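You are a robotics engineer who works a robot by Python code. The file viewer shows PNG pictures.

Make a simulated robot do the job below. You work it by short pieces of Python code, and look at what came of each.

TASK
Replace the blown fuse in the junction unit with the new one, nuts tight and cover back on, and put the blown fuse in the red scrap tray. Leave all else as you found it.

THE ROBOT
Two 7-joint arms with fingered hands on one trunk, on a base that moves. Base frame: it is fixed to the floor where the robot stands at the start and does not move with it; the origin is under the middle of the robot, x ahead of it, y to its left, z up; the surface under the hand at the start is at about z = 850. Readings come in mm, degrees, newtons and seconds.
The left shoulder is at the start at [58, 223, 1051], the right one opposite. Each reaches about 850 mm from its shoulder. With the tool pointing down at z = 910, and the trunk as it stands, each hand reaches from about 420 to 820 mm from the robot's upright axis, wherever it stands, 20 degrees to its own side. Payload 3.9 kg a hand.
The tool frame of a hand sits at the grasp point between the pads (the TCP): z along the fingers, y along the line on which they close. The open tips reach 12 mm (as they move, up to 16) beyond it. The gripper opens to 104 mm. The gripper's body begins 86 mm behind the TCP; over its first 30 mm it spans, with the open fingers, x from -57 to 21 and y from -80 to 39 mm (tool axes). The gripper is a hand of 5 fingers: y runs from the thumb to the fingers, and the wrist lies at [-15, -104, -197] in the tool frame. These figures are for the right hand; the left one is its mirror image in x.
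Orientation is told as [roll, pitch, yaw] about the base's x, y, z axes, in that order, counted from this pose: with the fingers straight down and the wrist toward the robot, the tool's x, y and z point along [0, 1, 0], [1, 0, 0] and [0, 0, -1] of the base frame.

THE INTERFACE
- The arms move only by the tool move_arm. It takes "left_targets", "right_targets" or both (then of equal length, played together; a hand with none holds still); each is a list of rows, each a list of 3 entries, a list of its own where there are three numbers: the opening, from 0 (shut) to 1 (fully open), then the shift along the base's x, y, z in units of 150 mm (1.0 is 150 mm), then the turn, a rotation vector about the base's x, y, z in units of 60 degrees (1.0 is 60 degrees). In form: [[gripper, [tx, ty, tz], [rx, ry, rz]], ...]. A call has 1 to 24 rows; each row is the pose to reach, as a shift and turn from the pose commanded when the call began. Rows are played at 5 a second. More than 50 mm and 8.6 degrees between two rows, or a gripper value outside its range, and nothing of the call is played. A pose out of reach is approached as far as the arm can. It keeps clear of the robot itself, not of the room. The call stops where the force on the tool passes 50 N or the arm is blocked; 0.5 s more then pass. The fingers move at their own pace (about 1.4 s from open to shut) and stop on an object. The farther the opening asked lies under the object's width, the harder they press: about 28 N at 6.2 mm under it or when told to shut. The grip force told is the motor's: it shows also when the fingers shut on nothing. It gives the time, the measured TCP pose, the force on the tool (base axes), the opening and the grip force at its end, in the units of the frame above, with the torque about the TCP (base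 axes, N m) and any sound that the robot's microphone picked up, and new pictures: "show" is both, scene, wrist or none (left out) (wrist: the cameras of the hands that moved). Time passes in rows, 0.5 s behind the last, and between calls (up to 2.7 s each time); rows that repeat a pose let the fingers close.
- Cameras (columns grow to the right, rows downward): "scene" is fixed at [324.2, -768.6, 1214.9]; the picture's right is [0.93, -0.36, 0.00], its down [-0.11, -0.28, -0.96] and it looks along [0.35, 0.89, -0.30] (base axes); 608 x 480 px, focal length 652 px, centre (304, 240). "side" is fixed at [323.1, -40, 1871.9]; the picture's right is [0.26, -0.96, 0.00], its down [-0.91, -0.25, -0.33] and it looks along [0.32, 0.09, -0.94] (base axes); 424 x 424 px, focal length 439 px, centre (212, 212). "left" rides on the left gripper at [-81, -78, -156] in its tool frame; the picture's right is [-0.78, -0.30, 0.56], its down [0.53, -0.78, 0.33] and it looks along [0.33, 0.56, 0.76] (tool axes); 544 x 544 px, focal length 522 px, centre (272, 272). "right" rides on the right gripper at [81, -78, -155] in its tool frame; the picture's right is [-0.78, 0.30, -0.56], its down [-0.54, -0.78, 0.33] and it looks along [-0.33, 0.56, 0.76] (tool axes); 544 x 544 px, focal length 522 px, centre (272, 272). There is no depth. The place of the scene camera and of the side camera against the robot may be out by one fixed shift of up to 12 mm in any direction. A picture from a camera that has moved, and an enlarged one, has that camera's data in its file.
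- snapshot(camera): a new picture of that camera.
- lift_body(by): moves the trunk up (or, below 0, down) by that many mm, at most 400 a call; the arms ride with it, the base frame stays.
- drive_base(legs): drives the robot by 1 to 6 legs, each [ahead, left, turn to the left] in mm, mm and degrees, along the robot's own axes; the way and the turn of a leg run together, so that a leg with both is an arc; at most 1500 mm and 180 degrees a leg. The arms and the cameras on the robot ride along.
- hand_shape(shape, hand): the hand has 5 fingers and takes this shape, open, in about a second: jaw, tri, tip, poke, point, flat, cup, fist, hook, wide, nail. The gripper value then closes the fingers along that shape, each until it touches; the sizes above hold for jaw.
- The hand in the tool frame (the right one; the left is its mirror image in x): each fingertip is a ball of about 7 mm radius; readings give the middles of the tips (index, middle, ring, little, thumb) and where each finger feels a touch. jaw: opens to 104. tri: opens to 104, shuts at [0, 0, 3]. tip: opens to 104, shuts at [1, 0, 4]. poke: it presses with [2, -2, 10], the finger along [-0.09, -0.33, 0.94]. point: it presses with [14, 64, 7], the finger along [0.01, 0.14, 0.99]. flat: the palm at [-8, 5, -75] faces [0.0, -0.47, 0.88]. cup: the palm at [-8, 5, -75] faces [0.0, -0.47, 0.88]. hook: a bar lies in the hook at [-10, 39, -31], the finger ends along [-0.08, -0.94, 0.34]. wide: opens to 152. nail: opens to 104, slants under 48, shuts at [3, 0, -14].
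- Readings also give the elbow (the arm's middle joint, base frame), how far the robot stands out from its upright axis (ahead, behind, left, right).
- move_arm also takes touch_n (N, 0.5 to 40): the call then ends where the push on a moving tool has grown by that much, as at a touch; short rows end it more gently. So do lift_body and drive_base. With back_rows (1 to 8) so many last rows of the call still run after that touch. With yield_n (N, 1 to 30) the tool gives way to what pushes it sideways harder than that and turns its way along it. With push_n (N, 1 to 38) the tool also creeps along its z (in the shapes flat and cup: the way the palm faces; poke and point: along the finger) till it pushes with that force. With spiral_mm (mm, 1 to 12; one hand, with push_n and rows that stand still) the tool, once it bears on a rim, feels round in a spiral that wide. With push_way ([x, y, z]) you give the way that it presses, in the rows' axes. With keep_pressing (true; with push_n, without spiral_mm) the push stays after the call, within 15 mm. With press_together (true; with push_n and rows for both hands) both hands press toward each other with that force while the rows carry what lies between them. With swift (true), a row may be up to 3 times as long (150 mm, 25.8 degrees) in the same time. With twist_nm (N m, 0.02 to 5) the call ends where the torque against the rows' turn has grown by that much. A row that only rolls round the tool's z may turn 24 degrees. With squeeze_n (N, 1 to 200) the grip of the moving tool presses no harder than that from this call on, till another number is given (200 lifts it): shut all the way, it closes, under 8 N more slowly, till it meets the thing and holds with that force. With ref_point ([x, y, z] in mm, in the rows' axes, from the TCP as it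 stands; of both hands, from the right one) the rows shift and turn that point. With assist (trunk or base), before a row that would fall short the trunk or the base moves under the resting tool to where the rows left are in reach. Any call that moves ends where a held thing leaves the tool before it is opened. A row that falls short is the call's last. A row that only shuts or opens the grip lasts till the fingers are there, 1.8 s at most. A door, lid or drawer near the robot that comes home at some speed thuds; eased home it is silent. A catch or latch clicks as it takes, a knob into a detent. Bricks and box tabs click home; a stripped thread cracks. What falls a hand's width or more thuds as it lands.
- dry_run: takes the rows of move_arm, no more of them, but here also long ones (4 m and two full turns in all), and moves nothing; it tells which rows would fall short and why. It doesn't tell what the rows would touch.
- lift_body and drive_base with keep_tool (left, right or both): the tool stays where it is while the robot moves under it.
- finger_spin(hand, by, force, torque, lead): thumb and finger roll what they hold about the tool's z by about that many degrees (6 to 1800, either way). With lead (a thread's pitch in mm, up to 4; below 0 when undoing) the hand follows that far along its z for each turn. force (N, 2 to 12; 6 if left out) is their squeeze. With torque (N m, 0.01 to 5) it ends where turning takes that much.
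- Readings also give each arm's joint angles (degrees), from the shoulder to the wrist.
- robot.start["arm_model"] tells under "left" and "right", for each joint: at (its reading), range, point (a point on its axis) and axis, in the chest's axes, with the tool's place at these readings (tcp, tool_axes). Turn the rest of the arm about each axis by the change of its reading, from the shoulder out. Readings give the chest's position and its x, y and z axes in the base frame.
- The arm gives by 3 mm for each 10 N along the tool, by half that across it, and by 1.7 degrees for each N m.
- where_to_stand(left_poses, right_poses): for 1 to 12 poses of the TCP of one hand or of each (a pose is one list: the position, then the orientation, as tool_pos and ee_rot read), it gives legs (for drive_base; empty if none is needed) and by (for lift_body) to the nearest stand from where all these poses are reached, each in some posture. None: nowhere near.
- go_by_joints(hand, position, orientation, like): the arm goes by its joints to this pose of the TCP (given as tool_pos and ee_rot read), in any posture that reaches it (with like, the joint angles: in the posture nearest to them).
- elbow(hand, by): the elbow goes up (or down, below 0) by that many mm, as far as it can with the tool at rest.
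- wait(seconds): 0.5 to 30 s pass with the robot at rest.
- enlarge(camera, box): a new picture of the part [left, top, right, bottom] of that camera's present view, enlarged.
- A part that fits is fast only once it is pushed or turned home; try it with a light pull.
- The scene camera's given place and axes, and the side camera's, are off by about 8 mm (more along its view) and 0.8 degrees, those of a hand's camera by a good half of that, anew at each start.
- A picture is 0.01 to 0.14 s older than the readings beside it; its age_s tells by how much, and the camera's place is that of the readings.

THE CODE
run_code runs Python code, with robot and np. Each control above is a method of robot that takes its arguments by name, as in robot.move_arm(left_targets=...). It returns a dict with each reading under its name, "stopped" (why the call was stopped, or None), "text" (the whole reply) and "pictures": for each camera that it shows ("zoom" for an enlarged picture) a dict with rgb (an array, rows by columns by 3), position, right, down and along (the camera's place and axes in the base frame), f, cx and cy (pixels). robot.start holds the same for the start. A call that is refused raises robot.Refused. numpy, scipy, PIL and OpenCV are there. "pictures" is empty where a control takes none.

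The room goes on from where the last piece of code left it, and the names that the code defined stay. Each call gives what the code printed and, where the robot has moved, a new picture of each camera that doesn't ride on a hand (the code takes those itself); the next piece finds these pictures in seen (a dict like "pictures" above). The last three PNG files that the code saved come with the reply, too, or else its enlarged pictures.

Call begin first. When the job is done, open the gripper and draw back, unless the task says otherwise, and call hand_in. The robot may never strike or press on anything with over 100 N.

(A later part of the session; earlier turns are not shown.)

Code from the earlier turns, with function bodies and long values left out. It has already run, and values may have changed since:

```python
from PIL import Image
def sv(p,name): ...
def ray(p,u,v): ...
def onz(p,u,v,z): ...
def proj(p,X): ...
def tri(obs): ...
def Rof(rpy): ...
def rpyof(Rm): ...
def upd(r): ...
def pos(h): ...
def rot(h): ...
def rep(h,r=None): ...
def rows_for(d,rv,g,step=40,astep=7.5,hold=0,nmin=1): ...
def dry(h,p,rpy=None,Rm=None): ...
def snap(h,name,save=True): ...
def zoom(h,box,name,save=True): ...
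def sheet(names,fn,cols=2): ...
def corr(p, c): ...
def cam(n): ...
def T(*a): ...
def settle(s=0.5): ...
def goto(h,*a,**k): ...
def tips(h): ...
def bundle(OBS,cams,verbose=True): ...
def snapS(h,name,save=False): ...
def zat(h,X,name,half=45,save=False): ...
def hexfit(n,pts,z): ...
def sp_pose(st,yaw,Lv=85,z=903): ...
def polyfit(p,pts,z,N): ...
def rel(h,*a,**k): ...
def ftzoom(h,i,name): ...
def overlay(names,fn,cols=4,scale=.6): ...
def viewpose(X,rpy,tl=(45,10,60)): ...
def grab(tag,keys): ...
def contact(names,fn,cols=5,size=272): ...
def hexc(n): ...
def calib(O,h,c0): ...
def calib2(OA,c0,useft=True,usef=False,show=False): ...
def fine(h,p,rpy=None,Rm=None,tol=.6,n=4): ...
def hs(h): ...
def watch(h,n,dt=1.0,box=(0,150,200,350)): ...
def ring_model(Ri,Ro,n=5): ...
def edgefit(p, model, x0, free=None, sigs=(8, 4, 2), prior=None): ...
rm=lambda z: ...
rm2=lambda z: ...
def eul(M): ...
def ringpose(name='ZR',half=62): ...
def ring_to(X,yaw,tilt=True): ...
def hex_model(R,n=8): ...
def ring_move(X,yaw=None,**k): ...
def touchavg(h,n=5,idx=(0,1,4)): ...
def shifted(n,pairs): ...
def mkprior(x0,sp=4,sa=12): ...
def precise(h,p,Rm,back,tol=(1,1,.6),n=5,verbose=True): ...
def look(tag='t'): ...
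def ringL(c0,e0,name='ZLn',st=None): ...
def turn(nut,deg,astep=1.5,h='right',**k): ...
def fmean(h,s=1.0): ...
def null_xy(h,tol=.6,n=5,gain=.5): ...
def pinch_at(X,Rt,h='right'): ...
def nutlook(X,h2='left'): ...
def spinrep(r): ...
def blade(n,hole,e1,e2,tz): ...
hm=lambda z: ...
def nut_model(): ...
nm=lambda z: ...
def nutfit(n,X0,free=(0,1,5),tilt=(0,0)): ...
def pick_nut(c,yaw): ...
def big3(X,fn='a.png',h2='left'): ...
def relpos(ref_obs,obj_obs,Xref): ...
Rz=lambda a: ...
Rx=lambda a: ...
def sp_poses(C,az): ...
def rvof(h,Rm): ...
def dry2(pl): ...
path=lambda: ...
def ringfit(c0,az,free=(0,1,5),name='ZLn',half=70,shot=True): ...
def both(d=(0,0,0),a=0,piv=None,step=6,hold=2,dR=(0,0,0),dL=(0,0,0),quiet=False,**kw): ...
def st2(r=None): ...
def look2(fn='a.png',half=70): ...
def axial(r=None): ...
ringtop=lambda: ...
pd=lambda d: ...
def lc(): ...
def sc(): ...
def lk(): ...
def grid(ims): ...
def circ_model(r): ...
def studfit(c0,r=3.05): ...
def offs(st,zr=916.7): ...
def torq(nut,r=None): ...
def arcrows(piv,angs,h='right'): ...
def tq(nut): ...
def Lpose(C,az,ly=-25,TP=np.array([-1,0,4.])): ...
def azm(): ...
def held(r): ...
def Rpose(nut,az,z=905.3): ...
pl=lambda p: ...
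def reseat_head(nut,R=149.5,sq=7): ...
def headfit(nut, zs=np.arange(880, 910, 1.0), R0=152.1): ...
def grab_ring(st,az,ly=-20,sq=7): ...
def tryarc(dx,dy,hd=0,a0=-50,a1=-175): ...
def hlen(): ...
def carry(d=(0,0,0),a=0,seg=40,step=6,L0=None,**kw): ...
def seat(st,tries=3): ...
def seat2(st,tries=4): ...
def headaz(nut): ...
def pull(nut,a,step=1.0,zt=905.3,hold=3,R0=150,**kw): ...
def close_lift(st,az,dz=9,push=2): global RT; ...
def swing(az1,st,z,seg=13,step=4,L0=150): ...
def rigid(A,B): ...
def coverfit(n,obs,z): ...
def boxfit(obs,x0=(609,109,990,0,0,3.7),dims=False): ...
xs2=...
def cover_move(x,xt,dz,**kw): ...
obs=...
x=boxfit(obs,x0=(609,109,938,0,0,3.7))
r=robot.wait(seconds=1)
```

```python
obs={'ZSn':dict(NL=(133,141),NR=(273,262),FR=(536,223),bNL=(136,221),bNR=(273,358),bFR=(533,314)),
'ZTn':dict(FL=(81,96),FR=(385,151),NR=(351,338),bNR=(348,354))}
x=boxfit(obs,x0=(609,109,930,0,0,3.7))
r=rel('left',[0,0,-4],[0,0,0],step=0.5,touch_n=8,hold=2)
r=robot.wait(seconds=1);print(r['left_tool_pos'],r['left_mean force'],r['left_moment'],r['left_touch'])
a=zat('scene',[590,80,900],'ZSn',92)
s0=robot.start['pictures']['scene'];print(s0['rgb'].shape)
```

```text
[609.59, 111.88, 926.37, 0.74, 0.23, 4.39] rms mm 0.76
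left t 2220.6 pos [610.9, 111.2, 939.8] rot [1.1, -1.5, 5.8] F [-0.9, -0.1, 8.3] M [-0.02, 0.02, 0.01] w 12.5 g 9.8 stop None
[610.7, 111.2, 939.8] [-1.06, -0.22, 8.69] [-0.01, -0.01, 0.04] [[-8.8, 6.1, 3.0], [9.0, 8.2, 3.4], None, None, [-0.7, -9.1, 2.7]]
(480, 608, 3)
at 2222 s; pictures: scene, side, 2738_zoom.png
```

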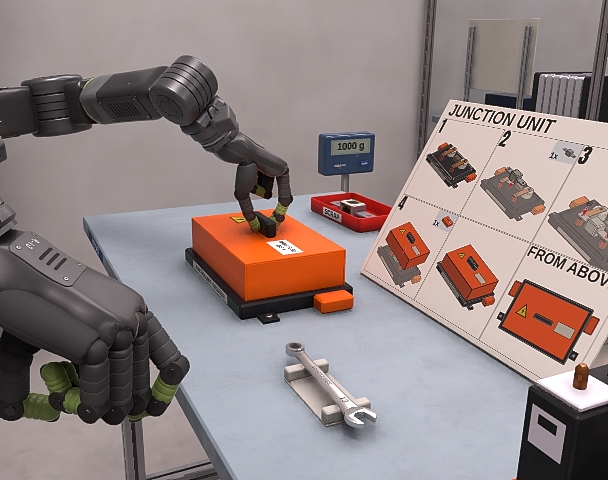

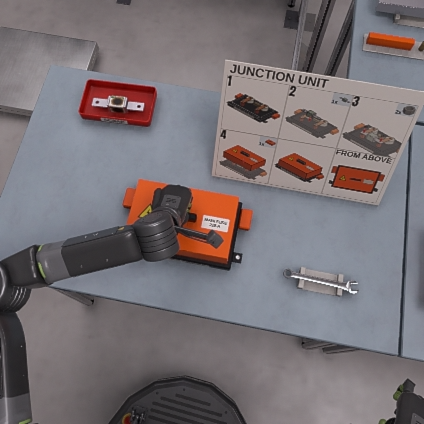

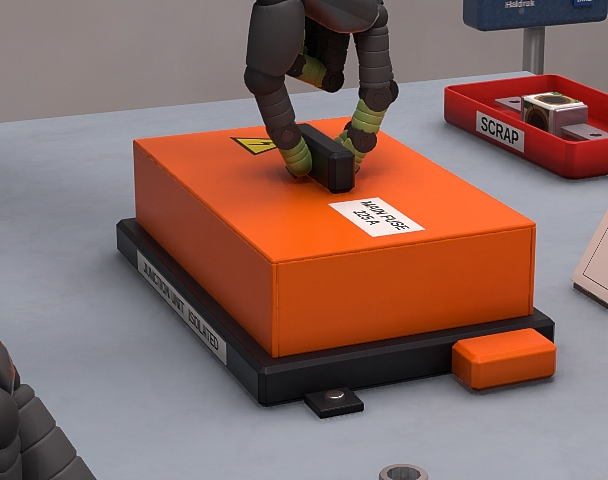

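```python
r=rel('left',[0,0,3],[0,0,0],step=1,hold=1)
r=rel('left',[0,0,0],[0,0,0],g=0.45,hold=4)
print(r['left_grip_width'],r['left_touch'])
if r['left_grip_width']>30:
    r=rel('left',[0,0,70],[0,0,0],step=10,hold=1)
a=zat('scene',[590,80,900],'ZSn',92)
```

```text
left t 2222.6 pos [611.3, 111.5, 939.1] rot [1.1, -1.4, 5.8] F [0.2, -0.3, 4.8] M [0.03, -0.07, 0.02] w 12.4 g 9.7 stop None
left t 2226.2 pos [611.0, 110.9, 941.3] rot [1.0, -1.6, 5.6] F [0.0, -0.1, -0.4] M [-0.02, 0.0, -0.02] w 46.2 g 0.0 stop None
  !! heard: snap
Traceback (most recent call last):
  File "code237", line 3, in <module>
    print(r['left_grip_width'],r['left_touch'])
                               ~^^^^^^^^^^^^^^
KeyError: 'left_touch'
at 2226 s; pictures: scene, side
```

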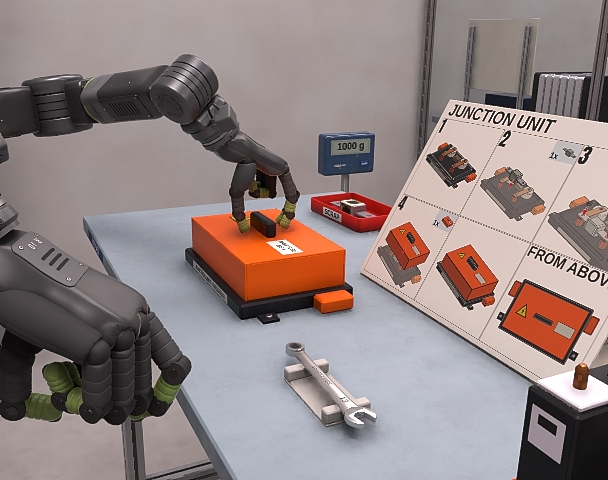

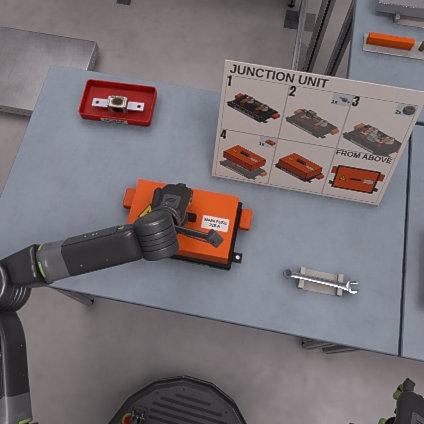

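```python
print(r['text'])
r=rel('left',[0,0,70],[0,0,0],step=10,hold=1)
a=zat('scene',[590,80,900],'ZSn',92)
b=zat('side',[609,109,930],'ZTn',70)
```

```text
t: 2226.2
left_tool_pos: [611.0, 110.9, 941.3]
left_ee_rot: [1.0, -1.6, 5.6]
left_wrist_force: [0.0, -0.1, -0.4]
left_mean force: [-0.32, -0.31, -0.26]
left_moment: [-0.02, 0.0, -0.02]
left_grip_width: 46.2
left_grasp_force: 0.0
left_shape: tri
left_fingertips: [[-8.5, 30.6, 4.3], [8.1, 29.4, 4.2], [25.3, -6.9, -54.6], [35.8, -8.2, -62.9], [-0.1, -31.8, 3.1]]
left_joint angles: [101.7, 30.4, -83.5, 93.0, 57.5, -84.1, 67.4]
left_elbow: [345.4, 368.2, 1092.5]
right_tool_pos: [332.7, -382.4, 958.7]
right_ee_rot: [0.2, 0.5, -19.7]
right_wrist_force: [-0.7, 0.2, -0.2]
right_mean force: [-0.24, 0.06, 0.05]
right_moment: [0.01, 0.01, 0.03]
right_grip_width: 41.0
right_grasp_force: 0.0
right_shape: nail
right_fingertips: [[0.3, 26.3, -13.3], [-9.1, -3.6, -47.5], [-24.4, -7.3, -54.7], [-36.3, -8.1, -61.6], [1.2, -28.9, -14.7]]
right_joint angles: [141.1, 101.3, -104.7, 143.7, -105.0, 95.0, -121.0]
right_elbow: [28.9, -552.5, 1038.3]
left joints allow a turn about the tool's z of: [130.0, -110.0]
trunk travel left (down, up): [-193.0, 198.0]
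robot x, y, heading: [5.4, 0.1, 0.1]
stands out: [671.0, 417.0, 439.0, 619.0]
chest position: [15.3, -6.0, 1076.1]
chest axes: [[0.99, 0.0043, -0.1412], [-0.0042, 1.0, 0.0012], [0.1412, -0.0006, 0.99]]
heard: snap
left t 2228.2 pos [611.2, 112.0, 1005.0] rot [1.0, -1.6, 5.6] F [-0.1, 0.0, 0.0] M [-0.01, -0.02, -0.02] w 46.2 g 0.1 stop None
at 2228 s; pictures: scene, side, 2745_zoom.png, 2747_zoom.png
```

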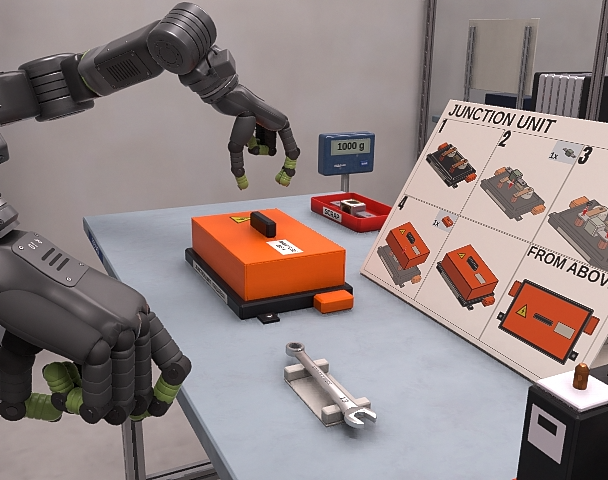

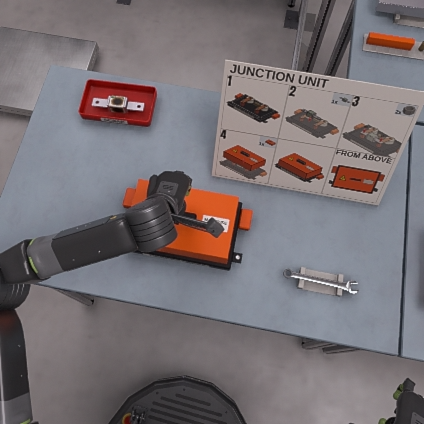

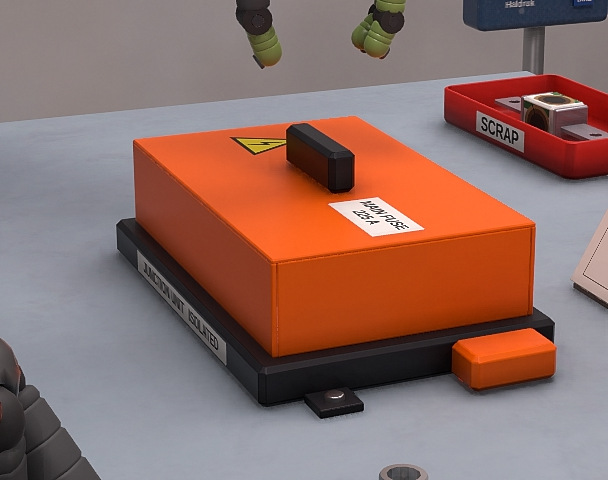

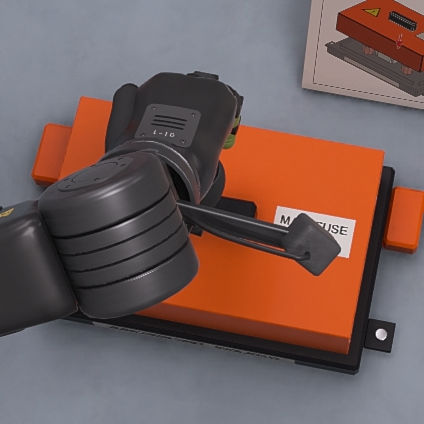

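```python
print(robot.start['left_tool_pos'],robot.start['left_ee_rot'],robot.start['right_tool_pos'],robot.start['right_ee_rot'])
r=rel('left',[-110,200,20],[0,0,10],g=1.0,step=25,hold=2)
r=rel('right',[0,0,0],[0,0,0],g=1.0,hold=3)
s1=robot.snapshot(camera='scene')['pictures']['scene']['rgb'];s0=robot.start['pictures']['scene']['rgb']
t1=robot.snapshot(camera='side')['pictures']['side']['rgb'];t0=robot.start['pictures']['side']['rgb']
Image.fromarray(np.hstack([s0,s1])).save('a.png')
Image.fromarray(np.hstack([t0,t1])).resize((1696,848),Image.LANCZOS).save('b.png')
c=lambda s:np.array(Image.fromarray(s[190:330,175:365]).resize((760,560),Image.LANCZOS))
Image.fromarray(np.hstack([c(s0),c(s1)])).save('c.png')
```

```text
[380.2, 299.3, 1072.6] [0.1, 0.1, 0.0] [554.3, -138.5, 1038.8] [0.0, 0.2, 0.0]
left t 2231.6 pos [501.4, 309.9, 1027.5] rot [1.5, -1.7, 15.6] F [-0.6, -0.7, -0.8] M [-0.01, -0.01, -0.01] w 102.0 g 0.0 stop None
right t 2234.7 pos [333.8, -383.3, 959.4] rot [-0.2, -0.1, -19.8] F [1.6, 0.5, 0.0] M [0.01, 0.06, 0.02] w 102.9 g 0.1 stop None
at 2235 s; pictures: scene, side, a.png, b.png, c.png
```

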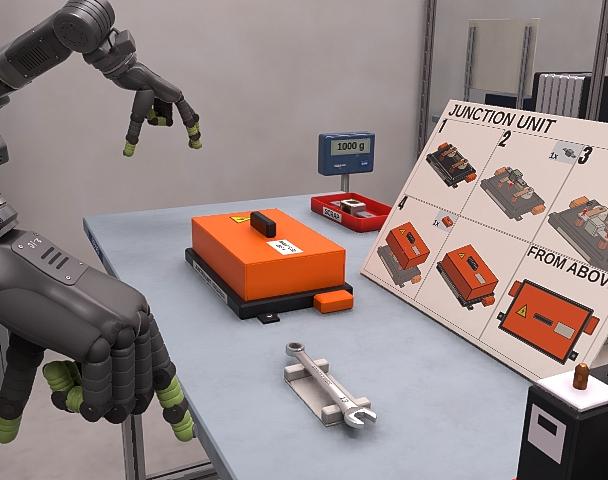

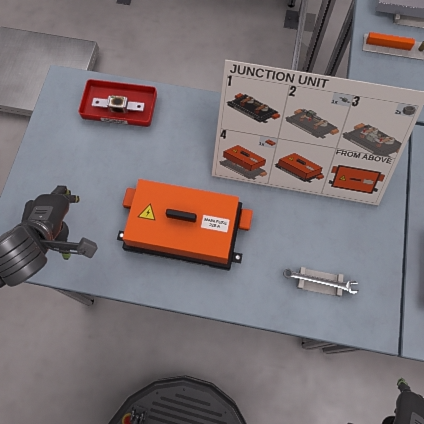

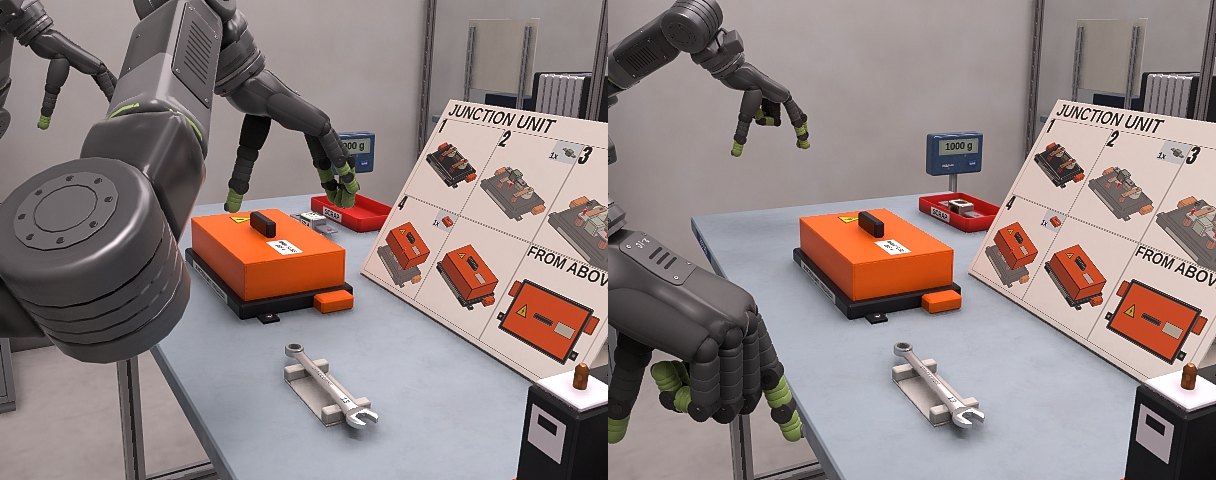

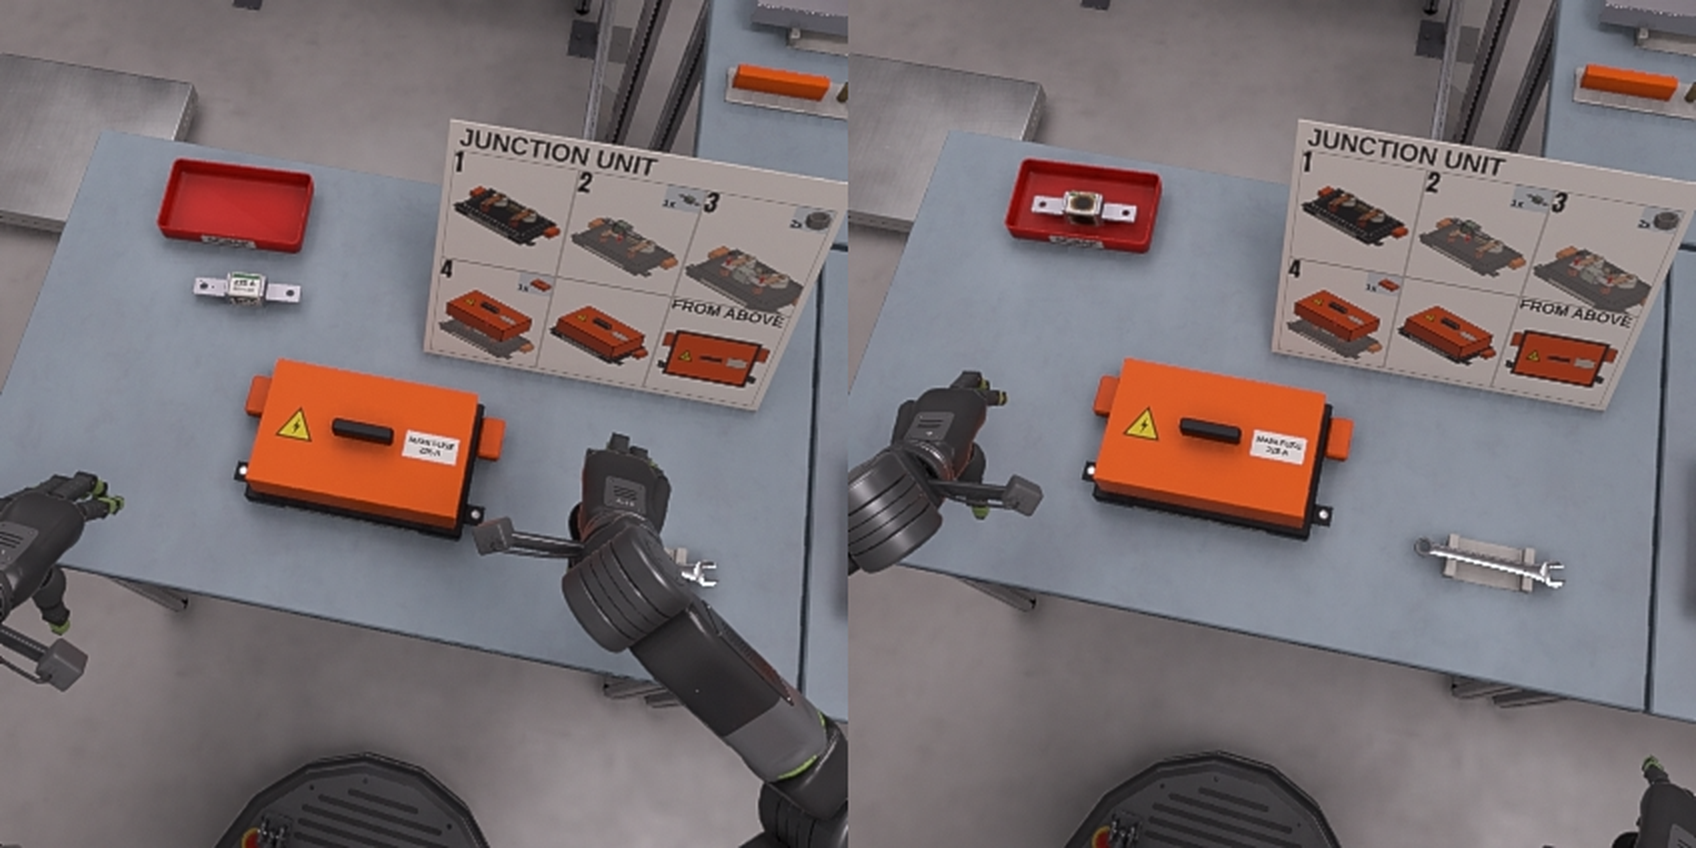

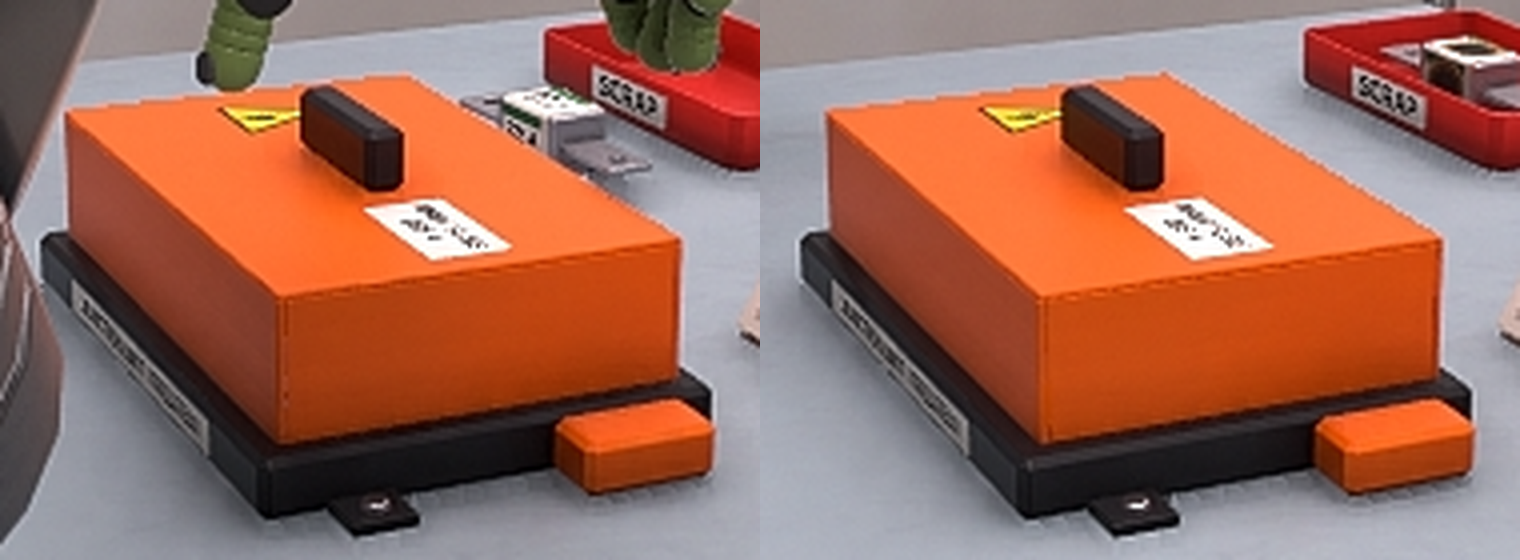

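Request:
hand_in()

```text
Handed in.
```

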